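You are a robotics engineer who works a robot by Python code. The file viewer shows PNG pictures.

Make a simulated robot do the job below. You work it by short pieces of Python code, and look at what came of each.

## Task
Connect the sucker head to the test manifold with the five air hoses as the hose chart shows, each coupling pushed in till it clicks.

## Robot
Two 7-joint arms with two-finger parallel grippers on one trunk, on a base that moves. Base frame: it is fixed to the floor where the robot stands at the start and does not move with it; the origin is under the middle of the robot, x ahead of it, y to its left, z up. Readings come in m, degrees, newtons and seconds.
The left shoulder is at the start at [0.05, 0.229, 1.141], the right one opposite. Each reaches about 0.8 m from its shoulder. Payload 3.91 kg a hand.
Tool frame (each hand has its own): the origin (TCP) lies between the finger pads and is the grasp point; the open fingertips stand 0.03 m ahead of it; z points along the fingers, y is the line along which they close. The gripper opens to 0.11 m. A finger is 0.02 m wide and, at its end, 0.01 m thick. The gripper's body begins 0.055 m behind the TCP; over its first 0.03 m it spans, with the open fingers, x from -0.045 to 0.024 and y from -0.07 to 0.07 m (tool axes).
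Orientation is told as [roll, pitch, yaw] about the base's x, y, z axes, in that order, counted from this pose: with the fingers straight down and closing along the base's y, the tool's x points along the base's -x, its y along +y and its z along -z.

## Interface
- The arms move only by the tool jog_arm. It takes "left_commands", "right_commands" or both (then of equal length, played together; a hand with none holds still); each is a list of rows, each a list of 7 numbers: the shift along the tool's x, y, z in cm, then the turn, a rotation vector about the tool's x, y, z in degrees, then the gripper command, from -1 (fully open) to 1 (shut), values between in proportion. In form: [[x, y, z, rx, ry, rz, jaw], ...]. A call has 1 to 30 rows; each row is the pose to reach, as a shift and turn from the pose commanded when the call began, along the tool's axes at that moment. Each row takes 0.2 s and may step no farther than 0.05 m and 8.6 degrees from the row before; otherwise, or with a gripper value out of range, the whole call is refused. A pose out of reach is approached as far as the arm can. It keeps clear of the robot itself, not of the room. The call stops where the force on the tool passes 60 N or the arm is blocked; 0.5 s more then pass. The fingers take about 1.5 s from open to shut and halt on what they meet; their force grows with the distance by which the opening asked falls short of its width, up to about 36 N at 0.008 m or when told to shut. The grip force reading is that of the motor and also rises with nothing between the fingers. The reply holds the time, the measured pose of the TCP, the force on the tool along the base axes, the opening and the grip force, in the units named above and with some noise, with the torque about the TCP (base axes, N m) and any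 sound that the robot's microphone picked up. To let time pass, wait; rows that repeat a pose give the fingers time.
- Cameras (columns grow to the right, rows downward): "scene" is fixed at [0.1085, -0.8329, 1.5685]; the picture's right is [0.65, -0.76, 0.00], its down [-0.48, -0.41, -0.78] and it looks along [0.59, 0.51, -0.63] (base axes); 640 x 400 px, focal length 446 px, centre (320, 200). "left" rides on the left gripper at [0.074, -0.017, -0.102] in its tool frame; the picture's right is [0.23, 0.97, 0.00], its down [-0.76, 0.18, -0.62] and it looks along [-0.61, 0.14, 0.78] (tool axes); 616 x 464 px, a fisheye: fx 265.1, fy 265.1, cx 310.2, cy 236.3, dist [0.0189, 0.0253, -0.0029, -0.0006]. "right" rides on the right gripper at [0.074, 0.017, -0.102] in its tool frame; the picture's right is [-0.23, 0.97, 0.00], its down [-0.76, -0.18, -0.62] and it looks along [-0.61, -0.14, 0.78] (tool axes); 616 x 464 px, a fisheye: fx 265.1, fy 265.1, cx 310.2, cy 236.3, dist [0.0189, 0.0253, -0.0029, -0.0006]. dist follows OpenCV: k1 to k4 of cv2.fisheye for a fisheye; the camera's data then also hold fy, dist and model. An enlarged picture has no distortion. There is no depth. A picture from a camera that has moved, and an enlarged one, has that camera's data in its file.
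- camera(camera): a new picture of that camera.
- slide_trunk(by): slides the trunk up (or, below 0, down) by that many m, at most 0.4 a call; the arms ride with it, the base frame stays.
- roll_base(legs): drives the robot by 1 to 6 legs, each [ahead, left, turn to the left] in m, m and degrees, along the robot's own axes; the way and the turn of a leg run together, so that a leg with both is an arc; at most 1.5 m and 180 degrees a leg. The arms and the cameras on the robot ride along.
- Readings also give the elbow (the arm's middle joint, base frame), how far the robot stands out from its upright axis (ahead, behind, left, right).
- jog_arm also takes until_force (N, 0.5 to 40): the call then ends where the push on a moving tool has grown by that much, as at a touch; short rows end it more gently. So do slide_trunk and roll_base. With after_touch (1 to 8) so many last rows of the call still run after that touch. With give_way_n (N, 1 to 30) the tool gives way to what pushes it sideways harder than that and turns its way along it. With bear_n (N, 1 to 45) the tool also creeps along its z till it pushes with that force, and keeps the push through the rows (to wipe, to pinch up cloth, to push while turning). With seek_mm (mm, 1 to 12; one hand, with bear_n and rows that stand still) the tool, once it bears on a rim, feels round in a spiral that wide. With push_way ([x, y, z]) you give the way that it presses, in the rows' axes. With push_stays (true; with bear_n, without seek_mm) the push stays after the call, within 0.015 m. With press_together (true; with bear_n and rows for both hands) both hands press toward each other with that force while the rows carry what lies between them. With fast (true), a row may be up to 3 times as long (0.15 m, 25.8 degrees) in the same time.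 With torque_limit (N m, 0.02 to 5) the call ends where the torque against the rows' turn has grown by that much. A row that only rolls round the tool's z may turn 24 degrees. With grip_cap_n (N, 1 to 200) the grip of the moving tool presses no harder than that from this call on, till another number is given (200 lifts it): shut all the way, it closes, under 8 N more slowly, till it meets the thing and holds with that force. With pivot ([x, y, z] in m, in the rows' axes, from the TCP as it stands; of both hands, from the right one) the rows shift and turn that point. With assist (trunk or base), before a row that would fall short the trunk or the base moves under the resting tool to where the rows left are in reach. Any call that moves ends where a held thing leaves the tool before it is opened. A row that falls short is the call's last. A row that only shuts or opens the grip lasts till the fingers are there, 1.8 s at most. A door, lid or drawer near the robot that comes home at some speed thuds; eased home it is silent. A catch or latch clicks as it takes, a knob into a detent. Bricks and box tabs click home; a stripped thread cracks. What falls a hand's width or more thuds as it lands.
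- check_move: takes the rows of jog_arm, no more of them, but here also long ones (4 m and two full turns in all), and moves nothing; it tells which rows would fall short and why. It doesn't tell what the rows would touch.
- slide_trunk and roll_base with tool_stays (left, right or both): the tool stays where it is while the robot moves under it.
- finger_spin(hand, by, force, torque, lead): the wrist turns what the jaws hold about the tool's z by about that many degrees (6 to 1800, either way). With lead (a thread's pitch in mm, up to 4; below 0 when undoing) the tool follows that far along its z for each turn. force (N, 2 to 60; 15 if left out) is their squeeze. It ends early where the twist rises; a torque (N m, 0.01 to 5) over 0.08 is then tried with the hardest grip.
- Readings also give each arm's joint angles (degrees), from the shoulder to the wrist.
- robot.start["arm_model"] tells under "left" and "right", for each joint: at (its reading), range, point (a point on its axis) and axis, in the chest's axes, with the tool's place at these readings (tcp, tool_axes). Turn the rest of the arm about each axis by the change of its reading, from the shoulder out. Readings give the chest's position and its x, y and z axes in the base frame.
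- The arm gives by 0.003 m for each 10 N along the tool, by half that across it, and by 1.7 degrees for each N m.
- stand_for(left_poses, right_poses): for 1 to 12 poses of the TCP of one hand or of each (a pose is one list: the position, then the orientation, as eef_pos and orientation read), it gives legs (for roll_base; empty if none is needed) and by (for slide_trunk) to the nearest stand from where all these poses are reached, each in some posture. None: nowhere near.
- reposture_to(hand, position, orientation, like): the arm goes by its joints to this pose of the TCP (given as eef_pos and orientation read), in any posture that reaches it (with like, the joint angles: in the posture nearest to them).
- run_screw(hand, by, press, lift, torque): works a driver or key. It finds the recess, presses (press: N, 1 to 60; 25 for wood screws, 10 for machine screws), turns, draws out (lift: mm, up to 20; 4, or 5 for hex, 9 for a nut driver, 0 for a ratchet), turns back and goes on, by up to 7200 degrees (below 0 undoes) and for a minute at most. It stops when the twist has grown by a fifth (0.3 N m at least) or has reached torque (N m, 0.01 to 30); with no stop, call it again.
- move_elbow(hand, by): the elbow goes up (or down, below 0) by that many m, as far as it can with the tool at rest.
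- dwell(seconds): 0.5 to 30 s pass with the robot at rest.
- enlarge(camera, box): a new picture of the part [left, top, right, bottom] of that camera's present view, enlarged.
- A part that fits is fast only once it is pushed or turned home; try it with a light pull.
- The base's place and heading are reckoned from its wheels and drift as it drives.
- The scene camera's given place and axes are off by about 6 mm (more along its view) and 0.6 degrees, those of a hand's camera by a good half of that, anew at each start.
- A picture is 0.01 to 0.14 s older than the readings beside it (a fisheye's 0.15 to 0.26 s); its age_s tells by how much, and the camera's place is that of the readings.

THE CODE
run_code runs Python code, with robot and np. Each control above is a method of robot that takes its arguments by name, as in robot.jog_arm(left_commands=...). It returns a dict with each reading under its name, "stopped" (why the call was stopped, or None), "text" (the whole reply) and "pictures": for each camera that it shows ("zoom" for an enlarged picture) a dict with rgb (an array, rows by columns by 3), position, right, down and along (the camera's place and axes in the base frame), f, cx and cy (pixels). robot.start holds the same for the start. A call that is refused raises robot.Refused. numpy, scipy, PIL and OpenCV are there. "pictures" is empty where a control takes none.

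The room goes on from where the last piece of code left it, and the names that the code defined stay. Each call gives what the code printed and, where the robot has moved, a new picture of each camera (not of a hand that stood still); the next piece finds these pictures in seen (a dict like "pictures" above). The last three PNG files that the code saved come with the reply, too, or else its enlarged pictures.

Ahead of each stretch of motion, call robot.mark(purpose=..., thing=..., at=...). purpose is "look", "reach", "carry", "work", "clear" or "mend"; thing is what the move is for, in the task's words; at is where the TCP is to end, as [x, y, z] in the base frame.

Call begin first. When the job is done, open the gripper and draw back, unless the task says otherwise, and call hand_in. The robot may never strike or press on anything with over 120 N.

Request:
begin()

```text
The code runs in /workdir/runs/start0.
time_s: 0.0
left_eef_pos: [0.4158, 0.0336, 1.1671]
left_orientation: [0.0, 0.0, 0.1]
left_ft_force: [-0.5, 0.2, -0.5]
left_moment: [0.02, 0.01, -0.01]
left_opening: 0.1097
left_gripper_force: 0.1
left_joint angles: [115.2, 18.0, -82.7, 87.8, -65.9, 105.1, -105.3]
left_elbow: [0.3216, 0.3073, 1.2686]
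right_eef_pos: [0.4069, -0.2713, 1.1073]
right_orientation: [0.0, 0.0, 0.0]
right_ft_force: [-0.3, -0.9, -1.0]
right_moment: [-0.02, 0.0, 0.02]
right_opening: 0.1099
right_gripper_force: 0.1
right_joint angles: [-22.8, 137.8, 30.7, 107.7, -48.6, 77.0, -144.6]
right_elbow: [0.1606, -0.4304, 1.3521]
trunk travel left (down, up): [-0.361, 0.142]
robot x, y, heading: [-0.0016, -0.0018, 0.1]
stands out: [0.46, 0.295, 0.367, 0.504]
chest position: [-0.0002, 0.0006, 1.1411]
chest axes: [[1.0, 0.0, 0.0], [0.0, 1.0, 0.0], [0.0, 0.0, 1.0]]
at 0 s; pictures: scene, right, left
```

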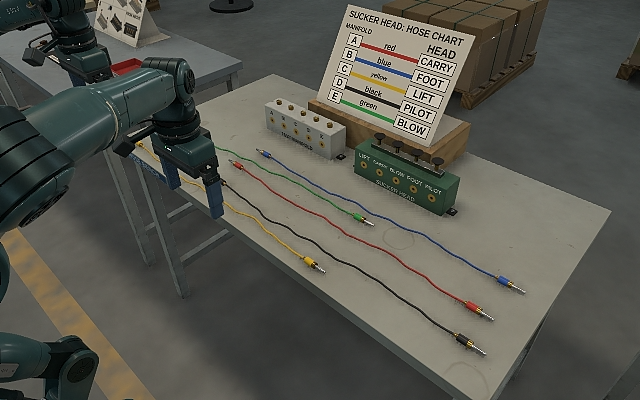

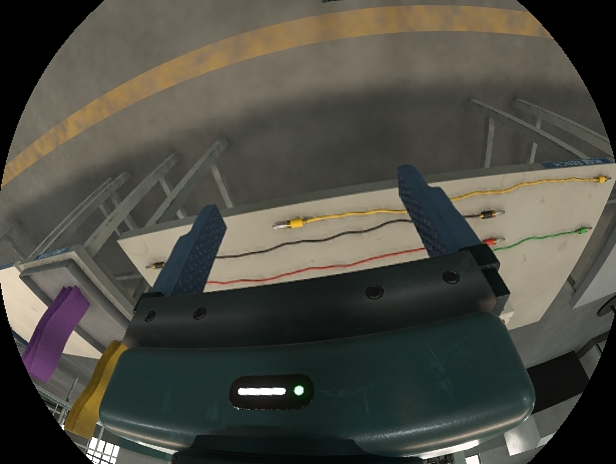

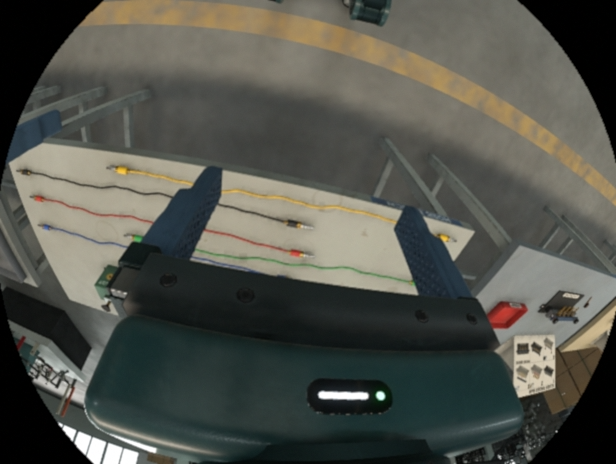

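```python
import pprint
print({k:v for k,v in robot.start.items() if k not in ('pictures','text')})
for k,p in robot.start['pictures'].items():
    print(k,{a:b for a,b in p.items() if a!='rgb'})
r=robot.enlarge(camera='scene',box=[300,0,490,150])
r=robot.enlarge(camera='scene',box=[250,85,360,170])
r=robot.enlarge(camera='scene',box=[345,125,470,225])
```

```text
{'stopped': None, 'time_s': 0.0, 'left_eef_pos': [0.4158, 0.0336, 1.1671], 'left_orientation': [0.0, 0.0, 0.1], 'left_ft_force': [-0.5, 0.2, -0.5], 'left_moment': [0.02, 0.01, -0.01], 'left_opening': 0.1097, 'left_gripper_force': 0.1, 'left_joint angles': [115.2, 18.0, -82.7, 87.8, -65.9, 105.1, -105.3], 'left_elbow': [0.3216, 0.3073, 1.2686], 'right_eef_pos': [0.4069, -0.2713, 1.1073], 'right_orientation': [0.0, 0.0, 0.0], 'right_ft_force': [-0.3, -0.9, -1.0], 'right_moment': [-0.02, 0.0, 0.02], 'right_opening': 0.1099, 'right_gripper_force': 0.1, 'right_joint angles': [-22.8, 137.8, 30.7, 107.7, -48.6, 77.0, -144.6], 'right_elbow': [0.1606, -0.4304, 1.3521], 'trunk travel left (down, up)': [-0.361, 0.142], 'robot x, y, heading': [-0.0016, -0.0018, 0.1], 'stands out': [0.46, 0.295, 0.367, 0.504], 'chest position': [-0.0002, 0.0006, 1.1411], 'chest axes': [[1.0, 0.0, 0.0], [0.0, 1.0, 0.0], [0.0, 0.0, 1.0]], 'arm_model': {'left': {'at': [115.17, 18.02, -82.69, 87.77, -65.89, 105.11, -105.34], 'range': [[-66.0, 170.0], [-23.0, 147.0], [-147.0, 147.0], [2.0, 144.0], [-164.0, 164.0], [-115.0, 115.0], [-172.0, 172.0]], 'point': [[0.05, 0.1646, 0.0], [0.05, 0.229, 0.0], [0.13, 0.2578, 0.0376], [0.3213, 0.306, 0.1303], [0.363, 0.2236, 0.1633], [0.4154, 0.0338, 0.2166], [0.4154, 0.0338, 0.1616]], 'axis': [[0.0, -1.0, 0.0], [-0.4254, 0.0, 0.905], [-0.8606, -0.3094, -0.4045], [0.4575, -0.121, -0.8809], [-0.2569, 0.9305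, -0.2613], [0.9639, 0.2662, 0.0003], [-0.0005, 0.0006, 1.0]], 'slides': [False, False, False, False, False, False, False], 'tcp': [0.4155, 0.0337, 0.0266], 'tool_axes': [[-1.0, -0.0018, -0.0005], [-0.0018, 1.0, -0.0006], [0.0005, -0.0006, -1.0]]}, 'right': {'at': [-22.84, 137.79, 30.69, 107.67, -48.58, 77.04, -144.63], 'range': [[-66.0, 170.0], [-23.0, 147.0], [-147.0, 147.0], [2.0, 144.0], [-164.0, 164.0], [-115.0, 115.0], [-172.0, 172.0]], 'point': [[0.05, -0.1646, 0.0], [0.05, -0.229, 0.0], [0.0767, -0.2915, 0.0635], [0.1576, -0.4297, 0.2112], [0.245, -0.3861, 0.2026], [0.4072, -0.271, 0.1569], [0.4072, -0.271, 0.1019]], 'axis': [[0.0, -1.0, 0.0], [-0.9216, 0.0, 0.3882], [0.2875, -0.6719, 0.6825], [-0.246, 0.6369, 0.7306], [0.7947, 0.5641, -0.2241], [-0.5788, 0.8154, -0.0002], [0.0003, 0.0, -1.0]], 'slides': [False, False, False, False, False, False, False], 'tcp': [0.4072, -0.271, -0.0331], 'tool_axes': [[-1.0, -0.0001, -0.0003], [-0.0001, 1.0, 0.0], [0.0003, 0.0, -1.0]]}}}
scene {'position': array([ 0.1085, -0.8329,  1.5685]), 'right': array([ 0.6537, -0.7568,  0.    ]), 'down': array([-0.477 , -0.412 , -0.7764]), 'along': array([ 0.5875,  0.5075, -0.6303]), 'f': 446.2, 'cx': 320.0, 'cy': 200.0, 'age_s': 0.08}
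right {'position': array([ 0.3347, -0.2532,  1.2084]), 'right': array([0.2285, 0.9736, 0.0011]), 'down': array([ 0.7607, -0.1793,  0.6238]), 'along': array([ 0.6075, -0.1417, -0.7816]), 'f': 265.1, 'cx': 310.2, 'cy': 236.3, 'fy': 265.1, 'dist': array([ 0.0189,  0.0253, -0.0029, -0.0006]), 'model': 'fisheye', 'age_s': 0.249}
left {'position': array([0.3422, 0.0172, 1.2693]), 'right': array([-0.2294,  0.9733, -0.002 ]), 'down': array([0.7608, 0.1806, 0.6234]), 'along': array([ 0.6072,  0.1415, -0.7819]), 'f': 265.1, 'cx': 310.2, 'cy': 236.3, 'fy': 265.1, 'dist': array([ 0.0189,  0.0253, -0.0029, -0.0006]), 'model': 'fisheye', 'age_s': 0.195}
at 0 s; pictures: 002_zoom.png, 003_zoom.png, 004_zoom.png
```

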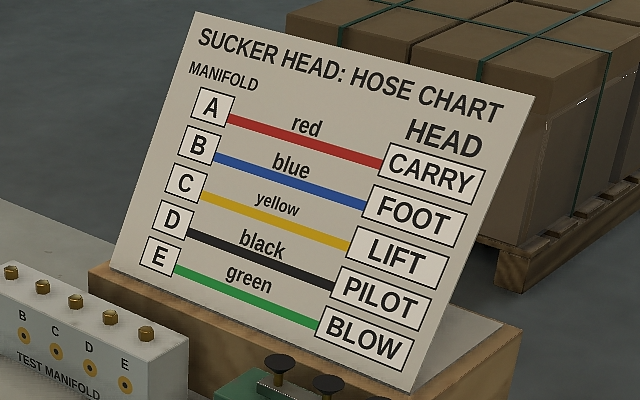

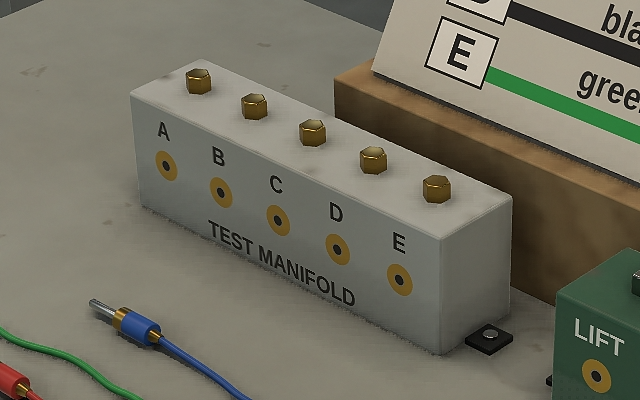

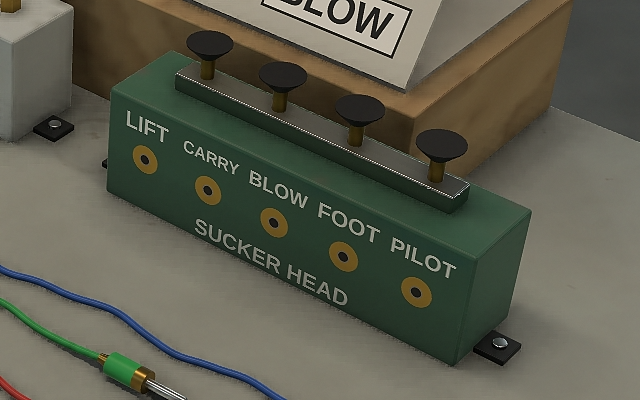

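```python
from PIL import Image
Z={}
def zoom(cam,box,name=None):
    r=robot.enlarge(camera=cam,box=box)
    p=r['pictures']['zoom']
    if name: Z[name]=p
    return p
p=zoom('scene',[430,255,545,365],'s_right')
print({a:b for a,b in p.items() if a!='rgb'},p['rgb'].shape)
p=zoom('scene',[285,195,395,285],'s_mid')
p=zoom('scene',[195,130,295,200],'s_left')
```

```text
{'position': array([ 0.1085, -0.8329,  1.5685]), 'right': array([ 0.6537, -0.7568,  0.    ]), 'down': array([-0.477 , -0.412 , -0.7764]), 'along': array([ 0.5875,  0.5075, -0.6303]), 'f': 1622.5, 'cx': -289.1, 'cy': -200.0, 'age_s': 0.08} (400, 640, 3)
at 0 s; pictures: 005_zoom.png, 006_zoom.png, 007_zoom.png
```

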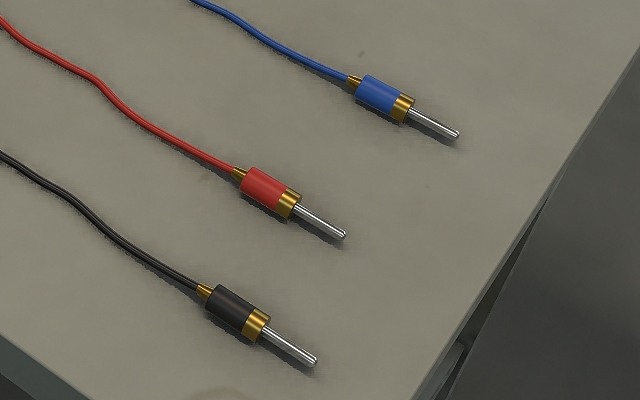

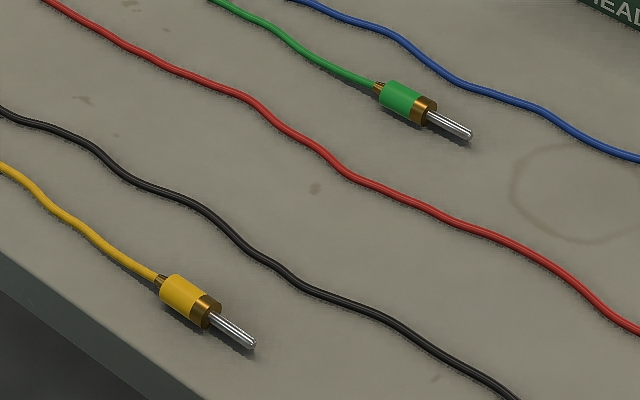

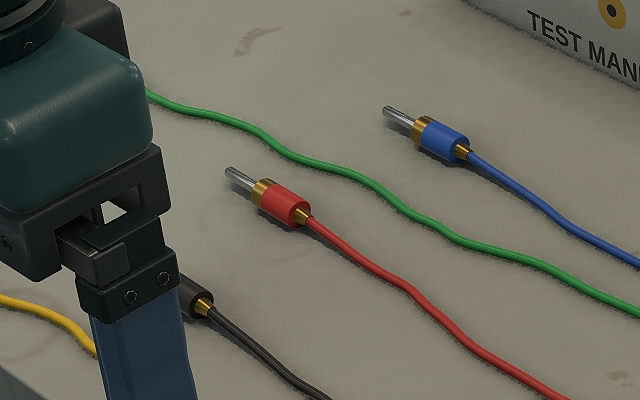

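```python
p=zoom('left',[240,190,360,280],'l_mid')
print({a:b for a,b in p.items() if a!='rgb'},p['rgb'].shape)
p=zoom('right',[230,180,350,270],'r_mid')
print({a:b for a,b in p.items() if a!='rgb'},p['rgb'].shape)
p=zoom('right',[440,170,560,260],'r_right')
print({a:b for a,b in p.items() if a!='rgb'},p['rgb'].shape)
```

```text
{'position': array([0.3422, 0.0172, 1.2693]), 'right': array([-0.2294,  0.9733, -0.002 ]), 'down': array([0.7608, 0.1806, 0.6234]), 'along': array([ 0.6072,  0.1415, -0.7819]), 'f': 1324.0, 'cx': 362.1, 'cy': 314.6, 'age_s': 0.195} (616, 616, 3)
{'position': array([ 0.3347, -0.2532,  1.2084]), 'right': array([0.2285, 0.9736, 0.0011]), 'down': array([ 0.7607, -0.1793,  0.6238]), 'along': array([ 0.6075, -0.1417, -0.7816]), 'f': 1312.1, 'cx': 414.6, 'cy': 367.2, 'age_s': 0.249} (616, 616, 3)
{'position': array([ 0.3347, -0.2532,  1.2084]), 'right': array([0.2285, 0.9736, 0.0011]), 'down': array([ 0.7607, -0.1793,  0.6238]), 'along': array([ 0.6075, -0.1417, -0.7816]), 'f': 770.0, 'cx': -408.7, 'cy': 396.2, 'age_s': 0.249} (616, 616, 3)
at 0 s; pictures: 008_zoom.png, 009_zoom.png, 010_zoom.png
```

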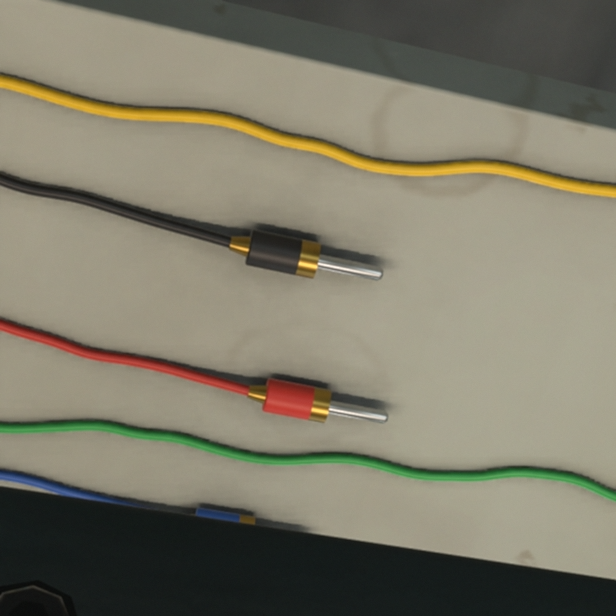

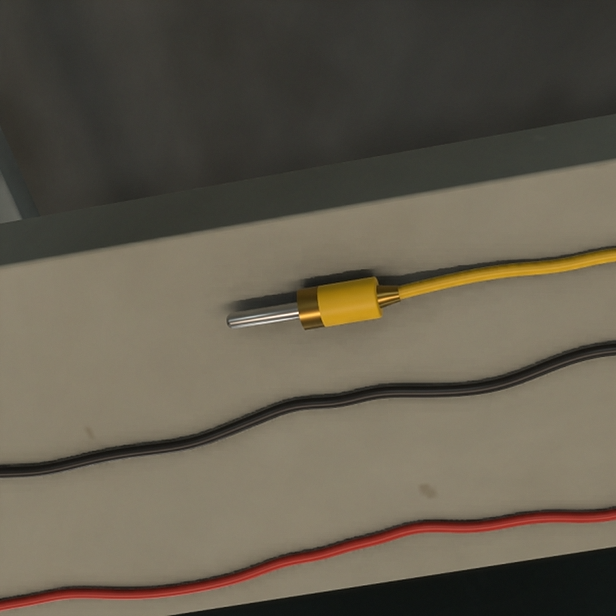

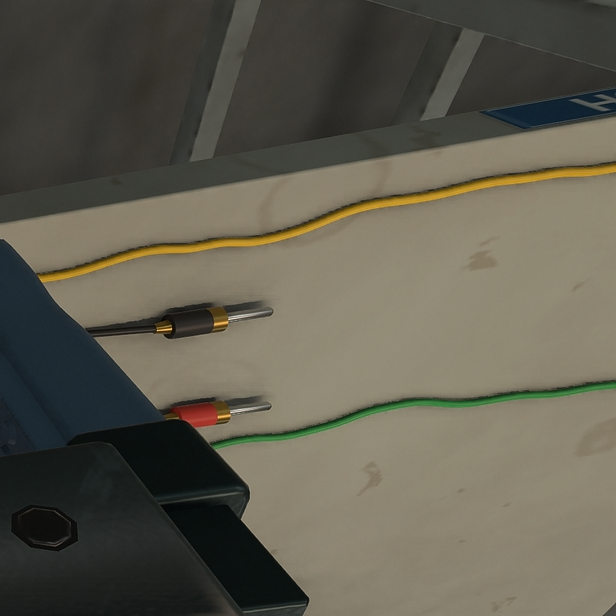

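```python
import cv2
from scipy.spatial.transform import Rotation as Rot
np.set_printoptions(precision=4,suppress=True,linewidth=160)
def ray(p,u,v):
    if p.get('model')=='fisheye':
        K=np.array([[p['f'],0,p['cx']],[0,p['fy'],p['cy']],[0,0,1]])
        x,y=cv2.fisheye.undistortPoints(np.array([[[u,v]]],float),K,np.array(p['dist'],float))[0,0]
    else:
        x,y=(u-p['cx'])/p['f'],(v-p['cy'])/p['f']
    d=x*np.array(p['right'])+y*np.array(p['down'])+np.array(p['along'])
    return np.array(p['position'],float),d/np.linalg.norm(d)
def proj(p,X):
    d=np.array(X)-p['position']; c=np.array([d@p['right'],d@p['down'],d@p['along']])
    if p.get('model')=='fisheye':
        th=np.arctan2(np.hypot(c[0],c[1]),c[2]);k=p['dist']
        td=th*(1+k[0]*th**2+k[1]*th**4+k[2]*th**6+k[3]*th**8);s=td/np.hypot(c[0],c[1])
        return np.array([p['cx']+p['f']*s*c[0],p['cy']+p['fy']*s*c[1]])
    return np.array([p['cx']+p['f']*c[0]/c[2],p['cy']+p['f']*c[1]/c[2]])
def tri(*obs):
    A=np.zeros((3,3));b=np.zeros(3);R=[]
    for p,u,v in obs:
        o,d=ray(p,u,v);M=np.eye(3)-np.outer(d,d);A+=M;b+=M@o;R.append((o,M))
    X=np.linalg.solve(A,b)
    return X,[round(float(np.linalg.norm(M@(X-o))),4) for o,M in R]
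def onz(p,u,v,z):
    o,d=ray(p,u,v);return o+d*(z-o[2])/d[2]
def onx(p,u,v,x):
    o,d=ray(p,u,v);return o+d*(x-o[0])/d[0]
print('red L tip',tri((Z['l_mid'],388,418),(Z['r_right'],271,405),(Z['s_left'],226,171)))
print('red L tip',tri((Z['l_mid'],388,418),(Z['r_right'],271,405)))
print('red L body',tri((Z['l_mid'],289,399),(Z['r_right'],196,415),(Z['s_left'],284,205)))
print('black L tip',tri((Z['l_mid'],383,274),(Z['r_right'],273,311)))
print('black L body',tri((Z['l_mid'],274,251),(Z['r_right'],191,323)))
print('yellow R tip',tri((Z['r_mid'],228,322),(Z['s_mid'],255,345)))
print('yellow R body',tri((Z['r_mid'],349,302),(Z['s_mid'],180,294)))
```

```text
red L tip (array([0.7854, 0.1346, 0.7879]), [0.0066, 0.0054, 0.0108])
red L tip (array([0.7727, 0.1305, 0.7934]), [0.0006, 0.0006])
red L body (array([0.7823, 0.0838, 0.7897]), [0.0064, 0.006, 0.0112])
black L tip (array([0.6869, 0.1068, 0.7948]), [0.0008, 0.0008])
black L body (array([0.6832, 0.0567, 0.7974]), [0.0003, 0.0003])
yellow R tip (array([ 0.6266, -0.3954,  0.7962]), [0.0085, 0.0085])
yellow R body (array([ 0.6251, -0.3454,  0.8004]), [0.0084, 0.0084])
at 0 s; pictures: none, as the robot has not moved
```

```python
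S=robot.start['pictures']['scene'];L0=robot.start['pictures']['left'];R0=robot.start['pictures']['right']
zt=0.785
for n,uv in dict(far_left=(273,74),far_right=(611,211),near_r=(452,400),near_r2=(499,400),near_l=(175,193)).items(): print(n,onz(S,*uv,zt))
for n,uv in dict(blueRtip=(459,135),blueRb=(378,92),redRtip=(345,236),redRb=(262,187),blkRtip=(316,363),blkRb=(230,305)).items(): print(n,onz(Z['s_right'],*uv,.796))
for n,uv in dict(grRtip=(472,135),grRb=(399,98),yRtip=(255,345),yRb=(180,294)).items(): print(n,onz(Z['s_mid'],*uv,.796))
for n,uv in dict(blueLtip=(384,109),blueLb=(446,141),redLtip=(226,171),redLb=(284,205)).items(): print(n,onz(Z['s_left'],*uv,.796))
print('yL',onz(L0,444,238,.796),onz(R0,603,180,.796),'gL',onz(R0,583,230,.796))
zoom('scene',[250,85,360,170],'s_man');zoom('scene',[345,125,470,225],'s_head')
for n,uv in dict(mbl=(141,206),mbr=(441,355),mbrb=(509,312)).items(): print(n,onz(Z['s_man'],*uv,zt))
for n,uv in dict(hbl=(107,190),hbr=(456,366),hbrb=(507,325)).items(): print(n,onz(Z['s_head'],*uv,zt))
zoom('right',[545,150,615,250],'r_far')
zoom('left',[400,205,490,295],'l_far')
zoom('left',[10,150,160,260],'l_near')
```

```text
far_left [1.3538 0.5081 0.785 ]
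far_right [ 1.3174 -0.8283  0.785 ]
near_r [ 0.5627 -0.7537  0.785 ]
near_r2 [ 0.6178 -0.8175  0.785 ]
near_l [0.5934 0.1303 0.785 ]
blueRtip [ 0.8808 -0.7611  0.796 ]
blueRb [ 0.8814 -0.7103  0.796 ]
redRtip [ 0.7667 -0.7399  0.796 ]
redRb [ 0.7676 -0.6887  0.796 ]
blkRtip [ 0.6801 -0.7622  0.796 ]
blkRb [ 0.6827 -0.7114  0.796 ]
grRtip [ 0.8413 -0.3838  0.796 ]
grRb [ 0.8396 -0.3323  0.796 ]
yRtip [ 0.6371 -0.3926  0.796 ]
yRb [ 0.6383 -0.3395  0.796 ]
blueLtip [0.8907 0.1122 0.796 ]
blueLb [0.8907 0.0625 0.796 ]
redLtip [0.7925 0.1312 0.796 ]
redLb [0.7916 0.083  0.796 ]
yL [0.638  0.4284 0.796 ] [0.6477 0.44   0.796 ] gL [0.8124 0.4401 0.796 ]
mbl [1.0151 0.1933 0.785 ]
mbr [ 1.0093 -0.0991  0.785 ]
mbrb [ 1.08   -0.1007  0.785 ]
hbl [ 1.0058 -0.1942  0.785 ]
hbr [ 0.9976 -0.4926  0.785 ]
hbrb [ 1.0586 -0.498   0.785 ]
at 0 s; pictures: 013_zoom.png, 014_zoom.png, 015_zoom.png
```

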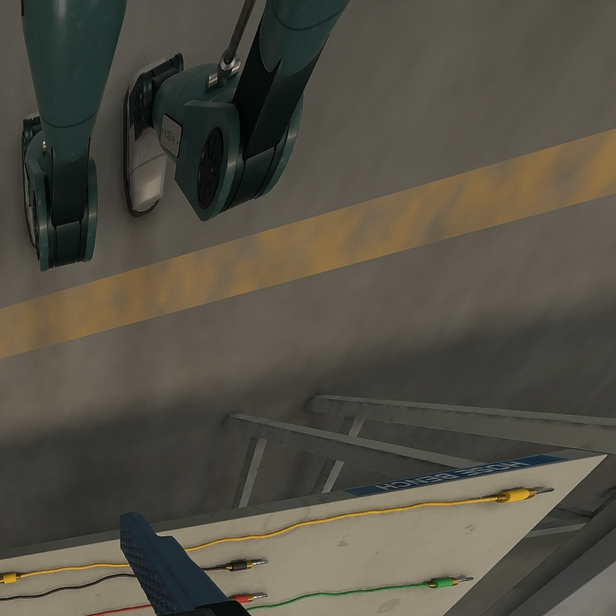

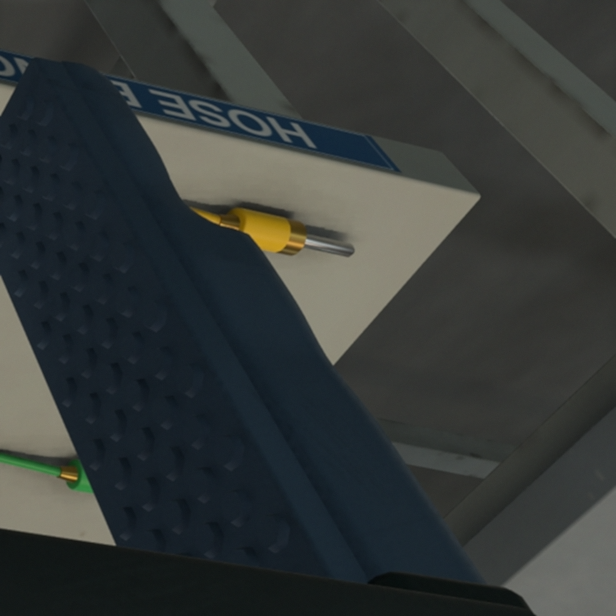

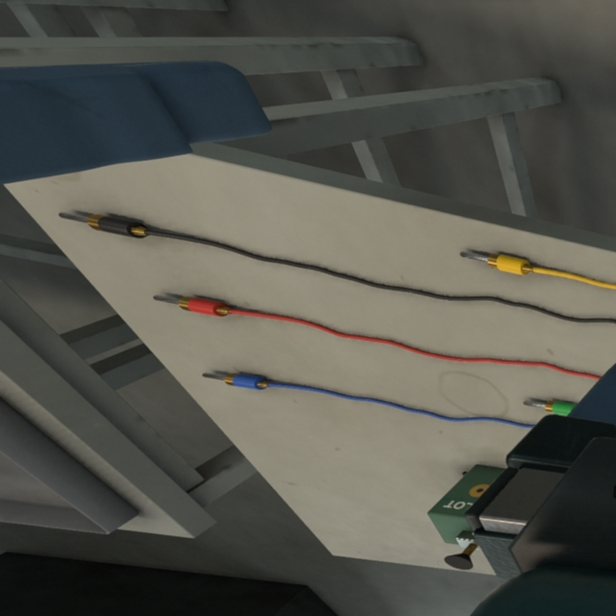

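```python
R0m=np.diag([-1.,1,-1])
def ori2R(o): return Rot.from_euler('xyz',o,degrees=True).as_matrix()@R0m
def R2ori(R): return Rot.from_matrix(R@R0m.T).as_euler('xyz',degrees=True)
for n,uv in dict(A=(166,165),B=(221,192),C=(278,220),D=(337,249),E=(399,280),tl=(131,93),tr=(442,239)).items(): print(n,onx(Z['s_man'],*uv,1.012))
for n,uv in dict(LIFT=(145,159),CARRY=(208,190),BLOW=(274,222),FOOT=(343,256),PILOT=(416,292),tl=(111,90),tr=(476,254)).items(): print(n,onx(Z['s_head'],*uv,1.002))
for n,uv in dict(s1=(210,43),s2=(283,75),s3=(360,108),s4=(441,143)).items(): print(n,onx(Z['s_head'],*uv,1.034))
t=25
lp=[[0.875,0.05,0.82,0,-t,90],[0.68,0.05,0.82,0,-t,90],[0.82,0.42,0.82,0,-t,90],[0.64,0.42,0.82,0,-t,90],[0.975,0.15,0.86,0,-t,0],[0.975,-0.06,0.86,0,-t,0]]
rp=[[0.875,-0.70,0.82,0,-t,-90],[0.68,-0.70,0.82,0,-t,-90],[0.82,-0.32,0.82,0,-t,-90],[0.63,-0.33,0.82,0,-t,-90],[0.975,-0.24,0.86,0,-t,0],[0.975,-0.45,0.86,0,-t,0]]
r=robot.stand_for(left_poses=lp,right_poses=rp);print(r['text'])
zoom('right',[200,0,480,60],'r_body')
zoom('left',[220,0,500,60],'l_body')
zoom('scene',[0,200,200,400],'s_body')
```

```text
A [1.012  0.1593 0.8326]
B [1.012  0.1046 0.8311]
C [1.012  0.0499 0.8295]
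D [ 1.012  -0.0046  0.828 ]
E [ 1.012  -0.0598  0.826 ]
tl [1.012  0.1901 0.8787]
tr [ 1.012  -0.0959  0.8715]
LIFT [ 1.002 -0.229  0.831]
CARRY [ 1.002  -0.2847  0.8293]
BLOW [ 1.002  -0.3405  0.8281]
FOOT [ 1.002  -0.3964  0.8264]
PILOT [ 1.002  -0.4529  0.8247]
tl [ 1.002  -0.1952  0.8759]
tr [ 1.002  -0.4874  0.874 ]
s1 [ 1.034  -0.2545  0.9236]
s2 [ 1.034  -0.3148  0.9221]
s3 [ 1.034  -0.3753  0.9211]
s4 [ 1.034  -0.4359  0.9199]
legs: [[0.375, -0.15, 0.0]]
by: -0.1
at 0 s; pictures: scene, 017_zoom.png, 018_zoom.png, 019_zoom.png
```

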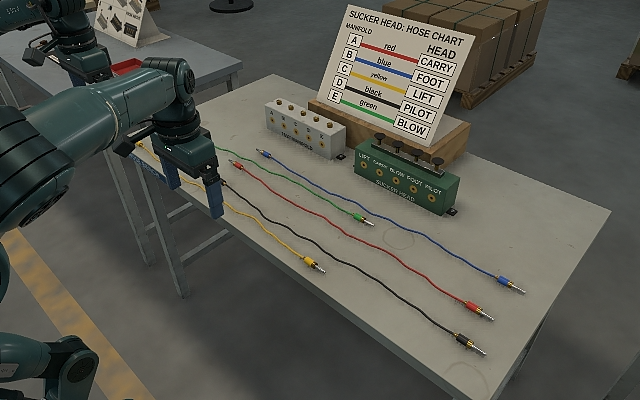

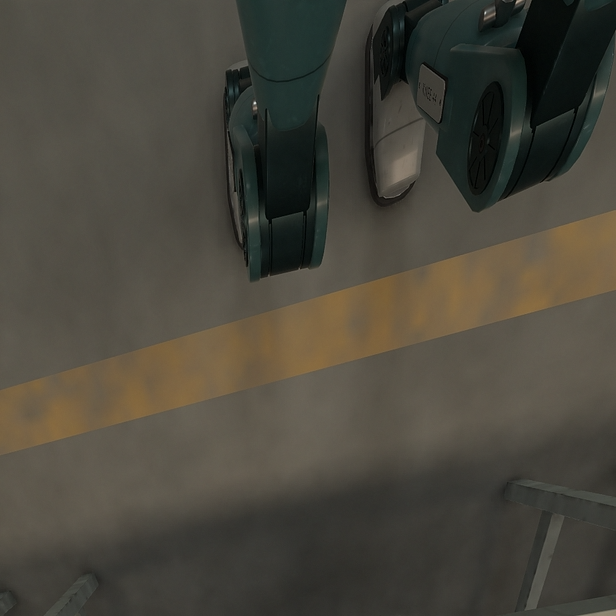

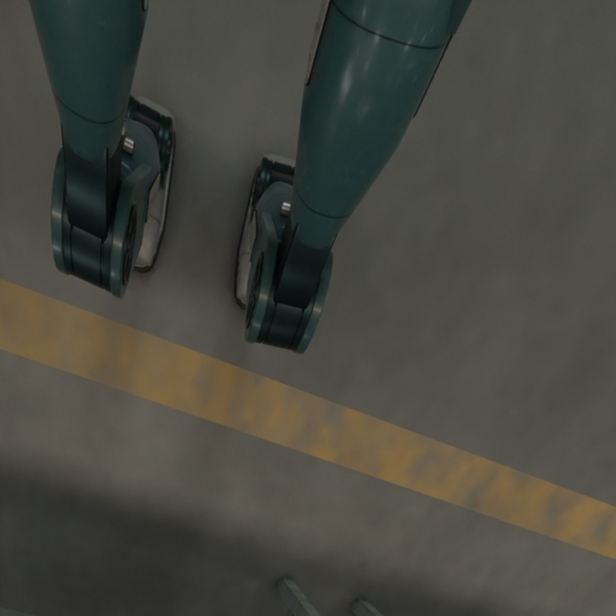

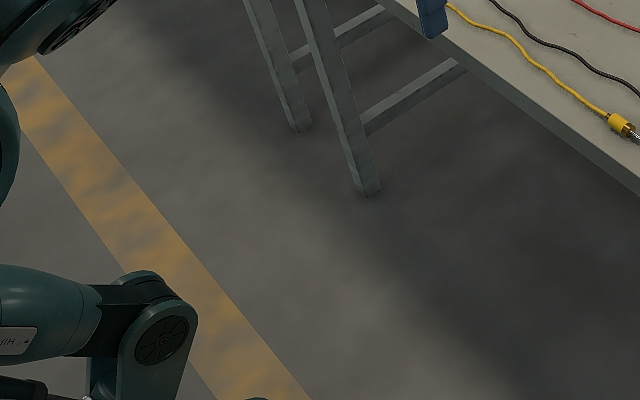

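```python
print('R knee front',tri((Z['r_body'],287,275),(Z['l_body'],88,286)))
print('R toe',onz(Z['l_body'],145,271,0.02),'L toe',onz(Z['r_body'],388,205,0.02))
print('trestle feet',onz(Z['r_body'],508,490,0),onz(Z['r_body'],90,578,0),onz(Z['l_body'],284,580,0),onz(Z['s_body'],368,196,0))
# near edge of the table top
for p,uv in [(Z['l_mid'],(50,3)),(Z['l_mid'],(610,127)),(Z['r_mid'],(5,265)),(Z['r_mid'],(610,162)),(Z['l_far'],(479,195)),(Z['l_near'],(200,156))]: print(onz(p,*uv,0.786))
print('knee, scene at y=-0.17',[ (lambda o,d:o+d*(-0.17-o[1])/d[1])(*ray(Z['s_body'],*uv)) for uv in [(197,320),(20,130),(0,265),(100,285)]])
AM=robot.start['arm_model']
def fk(h,q,full=False):
    m=AM[h];T=np.eye(4);pts=[];axs=[]
    for i in range(7):
        a=np.array(m['axis'][i]);a=a/np.linalg.norm(a);p=np.array(m['point'][i])
        pts.append(T[:3,:3]@p+T[:3,3]);axs.append(T[:3,:3]@a)
        Rr=Rot.from_rotvec(a*np.radians(q[i]-m['at'][i])).as_matrix()
        M=np.eye(4);M[:3,:3]=Rr;M[:3,3]=p-Rr@p;T=T@M
    P=T[:3,:3]@np.array(m['tcp'])+T[:3,3];Rr=T[:3,:3]@np.array(m['tool_axes']).T
    return (P,Rr,np.array(pts),np.array(axs)) if full else (P,Rr)
from scipy.optimize import least_squares
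def ik(h,P,Rr,q0,chest):
    rg=np.array(AM[h]['range']);P=np.array(P)-chest
    mid=rg.mean(1);half=(rg[:,1]-rg[:,0])/2
    def f(q):
        p,r=fk(h,q)
        return np.r_[(p-P)*100,Rot.from_matrix(r@Rr.T).as_rotvec()*30,0.1*((q-mid)/half)**4,0.0003*(q-q0)]
    s=least_squares(f,np.clip(q0,rg[:,0]+1,rg[:,1]-1),bounds=(rg[:,0],rg[:,1]),max_nfev=150)
    return s.x,np.linalg.norm(s.fun[:6])
for chest in ([0.34,-0.14,1.09],[0.37,-0.14,1.09],[0.37,-0.14,1.14]):
    chest=np.array(chest);print(chest)
    for h,ps in (('left',lp),('right',rp)):
        for p in ps:
            q,e=ik(h,p[:3],ori2R(p[3:]),np.array(AM[h]['at']),chest)
            print(h,p,np.round(q),round(e,2),(fk(h,q,True)[2][3]+chest).round(2))
```

```text
R knee front (array([ 0.2107, -0.1431,  0.4594]), [0.001, 0.001])
R toe [ 0.0909 -0.1111  0.02  ] L toe [0.0929 0.12   0.02  ]
trestle feet [0.6505 0.4546 0.    ] [ 0.6064 -0.7469  0.    ] [0.6346 0.4574 0.    ] [0.6637 0.4357 0.    ]
[ 0.5933 -0.0507  0.786 ]
[0.5956 0.1827 0.786 ]
[ 0.5773 -0.4727  0.786 ]
[ 0.5858 -0.2381  0.786 ]
[0.603  0.5169 0.786 ]
[ 0.5806 -0.6103  0.786 ]
knee, scene at y=-0.17 [array([ 0.1914, -0.17  ,  0.7494]), array([ 0.152 , -0.17  ,  1.0622]), array([ 0.0921, -0.17  ,  0.9535]), array([ 0.14  , -0.17  ,  0.8703])]
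[ 0.34 -0.14  1.09]
left [0.875, 0.05, 0.82, 0, -25, 90] [  92.   21. -112.   75.  -97.   90.  -35.] 0.0 [0.69 0.18 1.09]
left [0.68, 0.05, 0.82, 0, -25, 90] [  98.   33. -119.  123.  -98.   91.   -0.] 0.0 [0.66 0.24 1.12]
left [0.82, 0.42, 0.82, 0, -25, 90] [  82.   66.  -98.   75. -114.   80.  -76.] 0.0 [0.53 0.37 1.07]
left [0.64, 0.42, 0.82, 0, -25, 90] [  52.   99.  -75.  114. -119.   76.  -65.] 0.0 [0.37 0.4  1.11]
left [0.975, 0.15, 0.86, 0, -25, 0] [  88.   43.  -98.   74. -103.   60. -144.] 0.0 [0.63 0.29 1.08]
left [0.975, -0.06, 0.86, 0, -25, 0] [  89.   16. -100.   68. -108.   66. -123.] 0.0 [0.69 0.16 1.08]
right [0.875, -0.7, 0.82, 0, -25, -90] [-66. 147.   2.  62. -52.  46. -85.] 1.16 [ 0.64 -0.54  1.18]
right [0.68, -0.7, 0.82, 0, -25, -90] [ -21.  108.  -12.  107. -108.   63.  -60.] 0.0 [ 0.44 -0.67  1.17]
right [0.82, -0.32, 0.82, 0, -25, -90] [-66. 147.  48. 106. -88.  73. -24.] 7.56 [ 0.64 -0.53  1.19]
right [0.63, -0.33, 0.82, 0, -25, -90] [-66. 147.  46. 135. -94.  77.   6.] 3.13 [ 0.64 -0.53  1.19]
right [0.975, -0.24, 0.86, 0, -25, 0] [ -66.  147.   51.   96.  -97.   43. -114.] 10.11 [ 0.64 -0.52  1.19]
right [0.975, -0.45, 0.86, 0, -25, 0] [ -66.  147.   33.   75.  -69.   35. -149.] 0.54 [ 0.64 -0.53  1.18]
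[ 0.37 -0.14  1.09]
left [0.875, 0.05, 0.82, 0, -25, 90] [  94.   24. -114.   84.  -97.   90.  -29.] 0.0 [0.71 0.2  1.1 ]
left [0.68, 0.05, 0.82, 0, -25, 90] [  98.   33. -119.  128.  -98.   91.    5.] 0.0 [0.69 0.24 1.12]
left [0.82, 0.42, 0.82, 0, -25, 90] [  81.   72.  -96.   83. -116.   81.  -73.] 0.0 [0.53 0.38 1.07]
left [0.64, 0.42, 0.82, 0, -25, 90] [  49.  104.  -76.  118. -119.   72.  -64.] 0.0 [0.38 0.39 1.13]
left [0.975, 0.15, 0.86, 0, -25, 0] [  88.   48.  -98.   83. -107.   61. -139.] 0.0 [0.64 0.31 1.08]
left [0.975, -0.06, 0.86, 0, -25, 0] [  90.   20. -101.   77. -111.   67. -116.] 0.0 [0.72 0.18 1.09]
right [0.875, -0.7, 0.82, 0, -25, -90] [-66. 135.  18.  68. -76.  54. -76.] 0.0 [ 0.63 -0.58  1.16]
right [0.68, -0.7, 0.82, 0, -25, -90] [ -10.  111.  -27.  112. -110.   59.  -57.] 0.0 [ 0.46 -0.66  1.19]
right [0.82, -0.32, 0.82, 0, -25, -90] [-66. 147.  48. 110. -89.  74. -20.] 6.46 [ 0.67 -0.53  1.19]
right [0.63, -0.33, 0.82, 0, -25, -90] [-66. 147.  46. 141. -95.  77.  11.] 3.32 [ 0.67 -0.53  1.19]
right [0.975, -0.24, 0.86, 0, -25, 0] [ -66.  147.   51.   99.  -99.   45. -110.] 8.47 [ 0.67 -0.52  1.19]
right [0.975, -0.45, 0.86, 0, -25, 0] [ -65.  142.   37.   83.  -80.   37. -141.] 0.0 [ 0.65 -0.55  1.18]
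[ 0.37 -0.14  1.14]
left [0.875, 0.05, 0.82, 0, -25, 90] [  86.   23. -112.   80. -103.   88.  -29.] 0.0 [0.71 0.19 1.11]
left [0.68, 0.05, 0.82, 0, -25, 90] [  88.   33. -119.  124. -107.   91.    5.] 0.0 [0.69 0.24 1.12]
left [0.82, 0.42, 0.82, 0, -25, 90] [  73.   69.  -95.   79. -118.   75.  -71.] 0.0 [0.54 0.37 1.1 ]
left [0.64, 0.42, 0.82, 0, -25, 90] [  46.   99.  -81.  114. -125.   66.  -59.] 0.0 [0.4  0.4  1.16]
left [0.975, 0.15, 0.86, 0, -25, 0] [  83.   46.  -99.   81. -110.   56. -138.] 0.0 [0.65 0.3  1.11]
left [0.975, -0.06, 0.86, 0, -25, 0] [  85.   19. -102.   75. -115.   63. -115.] 0.0 [0.72 0.17 1.11]
right [0.875, -0.7, 0.82, 0, -25, -90] [-66. 144.   0.  72. -61.  38. -76.] 2.25 [ 0.66 -0.55  1.22]
right [0.68, -0.7, 0.82, 0, -25, -90] [ -20.  102.  -19.  108. -118.   61.  -56.] 0.0 [ 0.46 -0.67  1.19]
right [0.82, -0.32, 0.82, 0, -25, -90] [-66. 147.  41. 112. -92.  66. -18.] 8.92 [ 0.67 -0.53  1.23]
right [0.63, -0.33, 0.82, 0, -25, -90] [ -66.  147.   37.  139. -102.   68.   10.] 5.99 [ 0.67 -0.53  1.23]
right [0.975, -0.24, 0.86, 0, -25, 0] [ -66.  147.   45.  101. -103.   39. -106.] 10.66 [ 0.67 -0.53  1.24]
right [0.975, -0.45, 0.86, 0, -25, 0] [ -66.  147.   26.   83.  -77.   26. -138.] 1.03 [ 0.67 -0.53  1.23]
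at 0 s; pictures: none, as the robot has not moved
```

```python
robot.mark(purpose='reach',thing='air hoses on the bench',at=[0.776,-0.106,1.167])
r=robot.roll_base(legs=[[0.36,-0.14,0]]);print(r['text']);last=r
```

```text
time_s: 2.6
left_eef_pos: [0.7829, -0.1093, 1.1681]
left_orientation: [0.0, 0.0, 0.0]
left_ft_force: [-0.6, -0.1, -0.3]
left_moment: [0.03, -0.02, -0.02]
left_opening: 0.1097
left_gripper_force: 0.1
left_joint angles: [115.2, 18.0, -82.7, 87.8, -65.9, 105.1, -105.3]
left_elbow: [0.6887, 0.1634, 1.2722]
right_eef_pos: [0.7749, -0.4134, 1.1073]
right_orientation: [0.0, 0.0, -0.1]
right_ft_force: [0.4, 0.2, -0.4]
right_moment: [-0.02, -0.02, 0.03]
right_opening: 0.1099
right_gripper_force: 0.1
right_joint angles: [-22.8, 137.8, 30.7, 107.7, -48.6, 77.1, -144.6]
right_elbow: [0.5245, -0.5731, 1.3513]
trunk travel left (down, up): [-0.361, 0.142]
robot x, y, heading: [0.3734, -0.1403, 0.0]
stands out: [0.46, 0.295, 0.367, 0.504]
chest position: [0.3672, -0.1417, 1.1404]
chest axes: [[1.0, -0.0011, 0.0006], [0.0011, 1.0, 0.0], [-0.0006, 0.0, 1.0]]
at 3 s; pictures: scene, right, left
```

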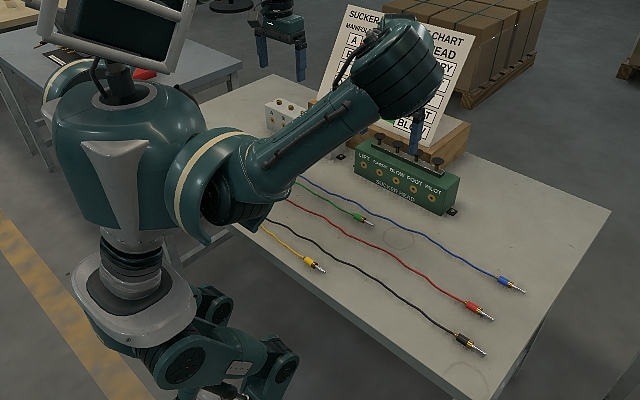

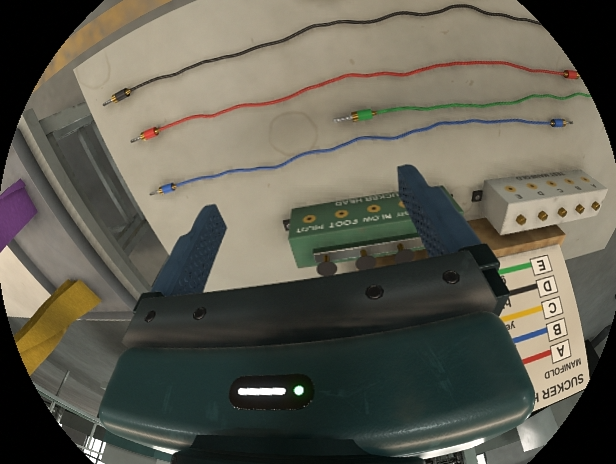

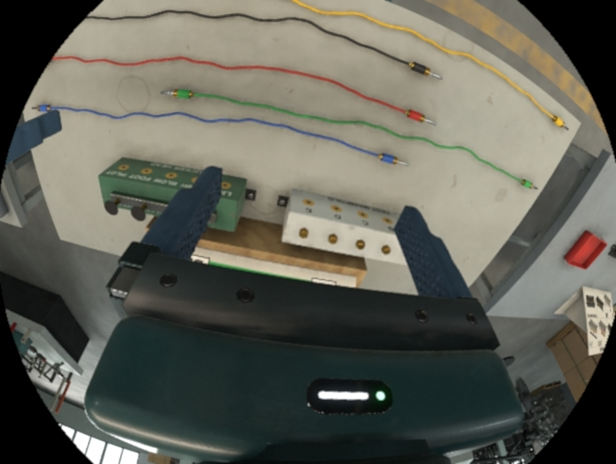

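```python
CAM={k:seen[k] for k in ('left','right','scene')}
def zoom_at(cam,X,half,name=None):
    base=robot.camera(camera=cam)['pictures'][cam];CAM[cam]=base
    u,v=proj(base,X);H,W=base['rgb'].shape[:2]
    hx,hy=(half,half) if np.isscalar(half) else half
    box=[int(max(0,u-hx)),int(max(0,v-hy)),int(min(W,u+hx)),int(min(H,v+hy))]
    r=robot.enlarge(camera=cam,box=box);p=r['pictures']['zoom'];p['cam']=cam
    if name: Z[name]=p
    return p
def show(ims,fn,cols=2):
    ims=[i['rgb'] if isinstance(i,dict) else i for i in ims]
    h=max(i.shape[0] for i in ims);w=max(i.shape[1] for i in ims)
    rows=(len(ims)+cols-1)//cols
    M=np.zeros((rows*h,min(cols,len(ims))*w,3),np.uint8)
    for k,i in enumerate(ims): M[k//cols*h:k//cols*h+i.shape[0],k%cols*w:k%cols*w+i.shape[1]]=i
    Image.fromarray(M).save(fn)
a=zoom_at('left',[1.0,0.04,0.83],55,'l1_man');b=zoom_at('right',[1.0,0.04,0.83],(55,30),'r1_man')
c=zoom_at('left',[0.99,-0.35,0.83],(55,35),'l1_head');d=zoom_at('right',[0.99,-0.37,0.83],55,'r1_head')
show([a,b],'a.png');show([c,d],'b.png')
r=robot.camera(camera='left');print(r.keys());print(r['text'])
```

```text
dict_keys(['stopped', 'text', 'taken', 'pictures'])
taken
at 3 s; pictures: a.png, b.png
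```

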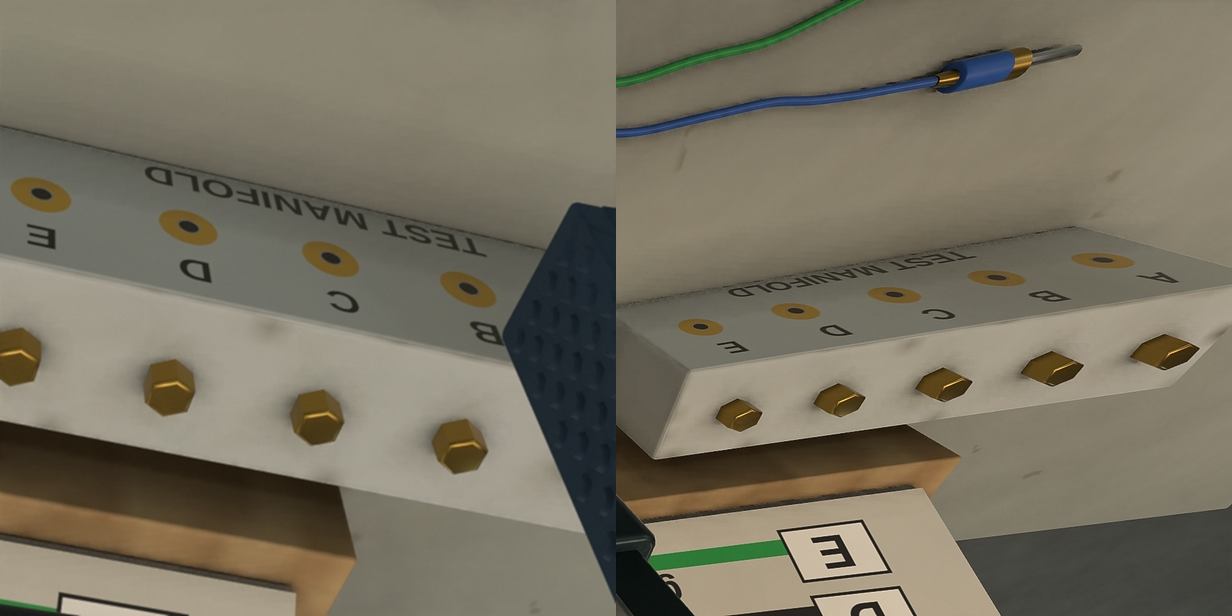

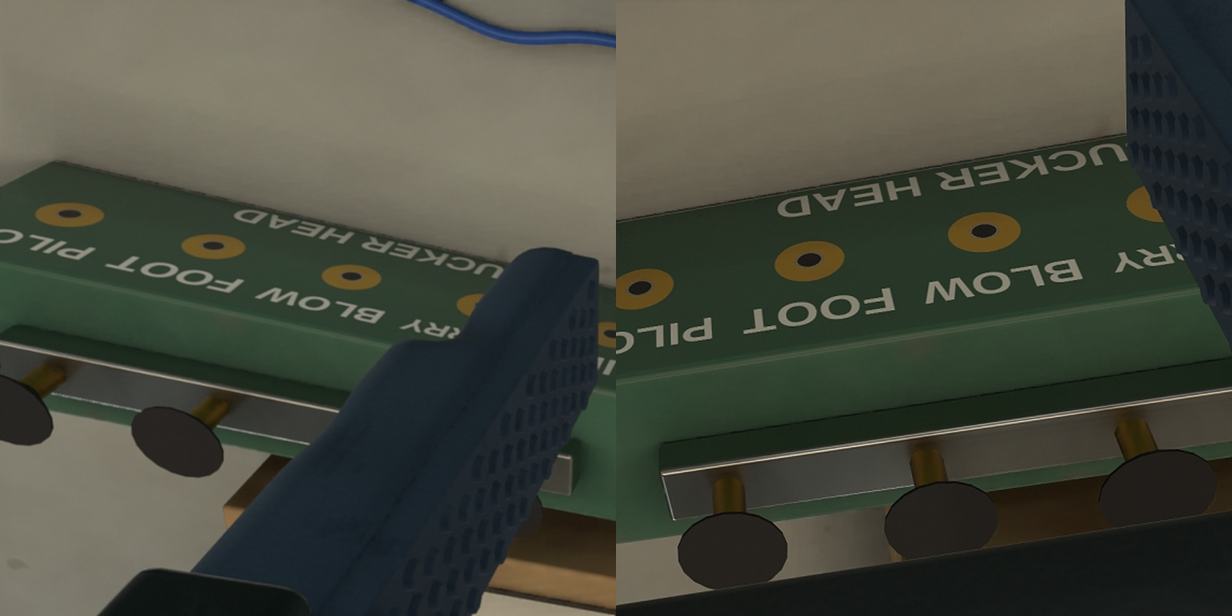

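```python
from scipy import ndimage as ndi
def hole(p,u,v,rad=22):
    im=p['rgb'].astype(float);u0,v0=max(0,int(u-rad)),max(0,int(v-rad))
    c=im[v0:int(v+rad)+1,u0:int(u+rad)+1];g=c[...,0]-c[...,2]
    g=ndi.gaussian_filter(g,0.7)
    lo=g[int(v)-v0,int(u)-u0];hi=np.percentile(g,92)
    lab,n=ndi.label(g<(lo+hi)/2);m=lab==lab[int(v)-v0,int(u)-u0]
    yy,xx=np.nonzero(m);return xx.mean()+u0,yy.mean()+v0
OBS={}
def addobs(n,zn,u,v,ref=True):
    if ref:
        uu,vv=hole(Z[zn],u,v)
        if np.hypot(uu-u,vv-v)>4: print('!!',n,zn,u,v,uu,vv)
        else: u,v=uu,vv
    OBS.setdefault(n,[]).append((zn,u,v))
for n,uv in dict(E=(41,194),D=(188,227),C=(331,258),B=(468,288)).items(): addobs(n,'l1_man',*uv)
for n,uv in dict(E=(701,327),D=(795,311),C=(894,295),B=(996,278),A=(1102,260)).items(): addobs(n,'r1_man',uv[0]-616,uv[1])
for n,uv in dict(PILOT=(70,214),FOOT=(213,246),BLOW=(351,276)).items(): addobs(n,'l1_head',*uv)
for n,uv in dict(PILOT=(638,288),FOOT=(809,260),BLOW=(984,231)).items(): addobs(n,'r1_head',uv[0]-616,uv[1])
for n,o in OBS.items():
    if len(o)>1: print(n,tri(*[(Z[z],u,v) for z,u,v in o]))
print('sucker',tri((Z['l1_head'],177,441),(Z['r1_head'],941-616,522)),'nut C',tri((Z['l1_man'],317,429),(Z['r1_man'],949-616,391)))
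def projN(p,X):
    d=X-p['position'];c=np.stack([d@p['right'],d@p['down'],d@p['along']],-1)
    if p.get('model')=='fisheye':
        rr=np.hypot(c[...,0],c[...,1]);th=np.arctan2(rr,c[...,2]);k=p['dist']
        s=th*(1+k[0]*th**2+k[1]*th**4+k[2]*th**6+k[3]*th**8)/rr
        return np.stack([p['cx']+p['f']*s*c[...,0],p['cy']+p['fy']*s*c[...,1]],-1)
    return np.stack([p['cx']+p['f']*c[...,0]/c[...,2],p['cy']+p['f']*c[...,1]/c[...,2]],-1)
def ortho(p,c,half,n=400,z=0.796,grid=0.01):
    # picture up = +x, picture left = +y
    s=np.linspace(half,-half,n);X=np.stack([c[0]+s[:,None]+0*s[None],c[1]+s[None]+0*s[:,None],np.full((n,n),z)],-1)
    uv=projN(p,X).astype(np.float32);im=cv2.remap(p['rgb'],uv[...,0],uv[...,1],cv2.INTER_LINEAR)
    if grid:
        ov=im.copy()
        for ax in (0,1):
            for g in np.arange(np.ceil((c[ax]-half)/grid),np.floor((c[ax]+half)/grid)+1):
                k=int(round((c[ax]+half-g*grid)/(2*half)*(n-1)))
                if ax==0: cv2.line(ov,(0,k),(n,k),(0,255,255),1)
                else: cv2.line(ov,(k,0),(k,n),(0,255,255),1)
                if g%2==0:
                    for I in (im,ov): cv2.putText(I,'%.2f'%(g*grid),(2,k-2) if ax==0 else (k-14,n-4),0,0.35,(255,255,255),1)
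        im=cv2.addWeighted(im,0.8,ov,0.2,0)
    return im
a=zoom_at('left',[0.875,0.07,0.796],40,'l1_blue');b=zoom_at('right',[0.875,0.07,0.796],25,'r1_blue')
c=zoom_at('left',[0.83,-0.34,0.796],35,'l1_green');d=zoom_at('right',[0.83,-0.34,0.796],45,'r1_green')
show([ortho(a,[.875,.07],.06),ortho(b,[.875,.07],.06),ortho(c,[.83,-.345],.06),ortho(d,[.83,-.345],.06)],'a.png')
show([a,b,c,d],'b.png')
```

```text
E (array([ 0.9666, -0.0692,  0.8339]), [0.0002, 0.0002])
D (array([ 0.9677, -0.0136,  0.8347]), [0.0004, 0.0004])
C (array([0.969 , 0.0422, 0.8348]), [0.0005, 0.0005])
B (array([0.9703, 0.0978, 0.8352]), [0.0007, 0.0007])
PILOT (array([ 0.9568, -0.4565,  0.8335]), [0.0009, 0.0009])
FOOT (array([ 0.9581, -0.4004,  0.8337]), [0.0007, 0.0007])
BLOW (array([ 0.9596, -0.3443,  0.8337]), [0.0005, 0.0005])
sucker (array([ 0.9978, -0.376 ,  0.9205]), [0.0004, 0.0004]) nut C (array([1.0073, 0.0419, 0.89  ]), [0.0007, 0.0007])
at 3 s; pictures: a.png, b.png
```

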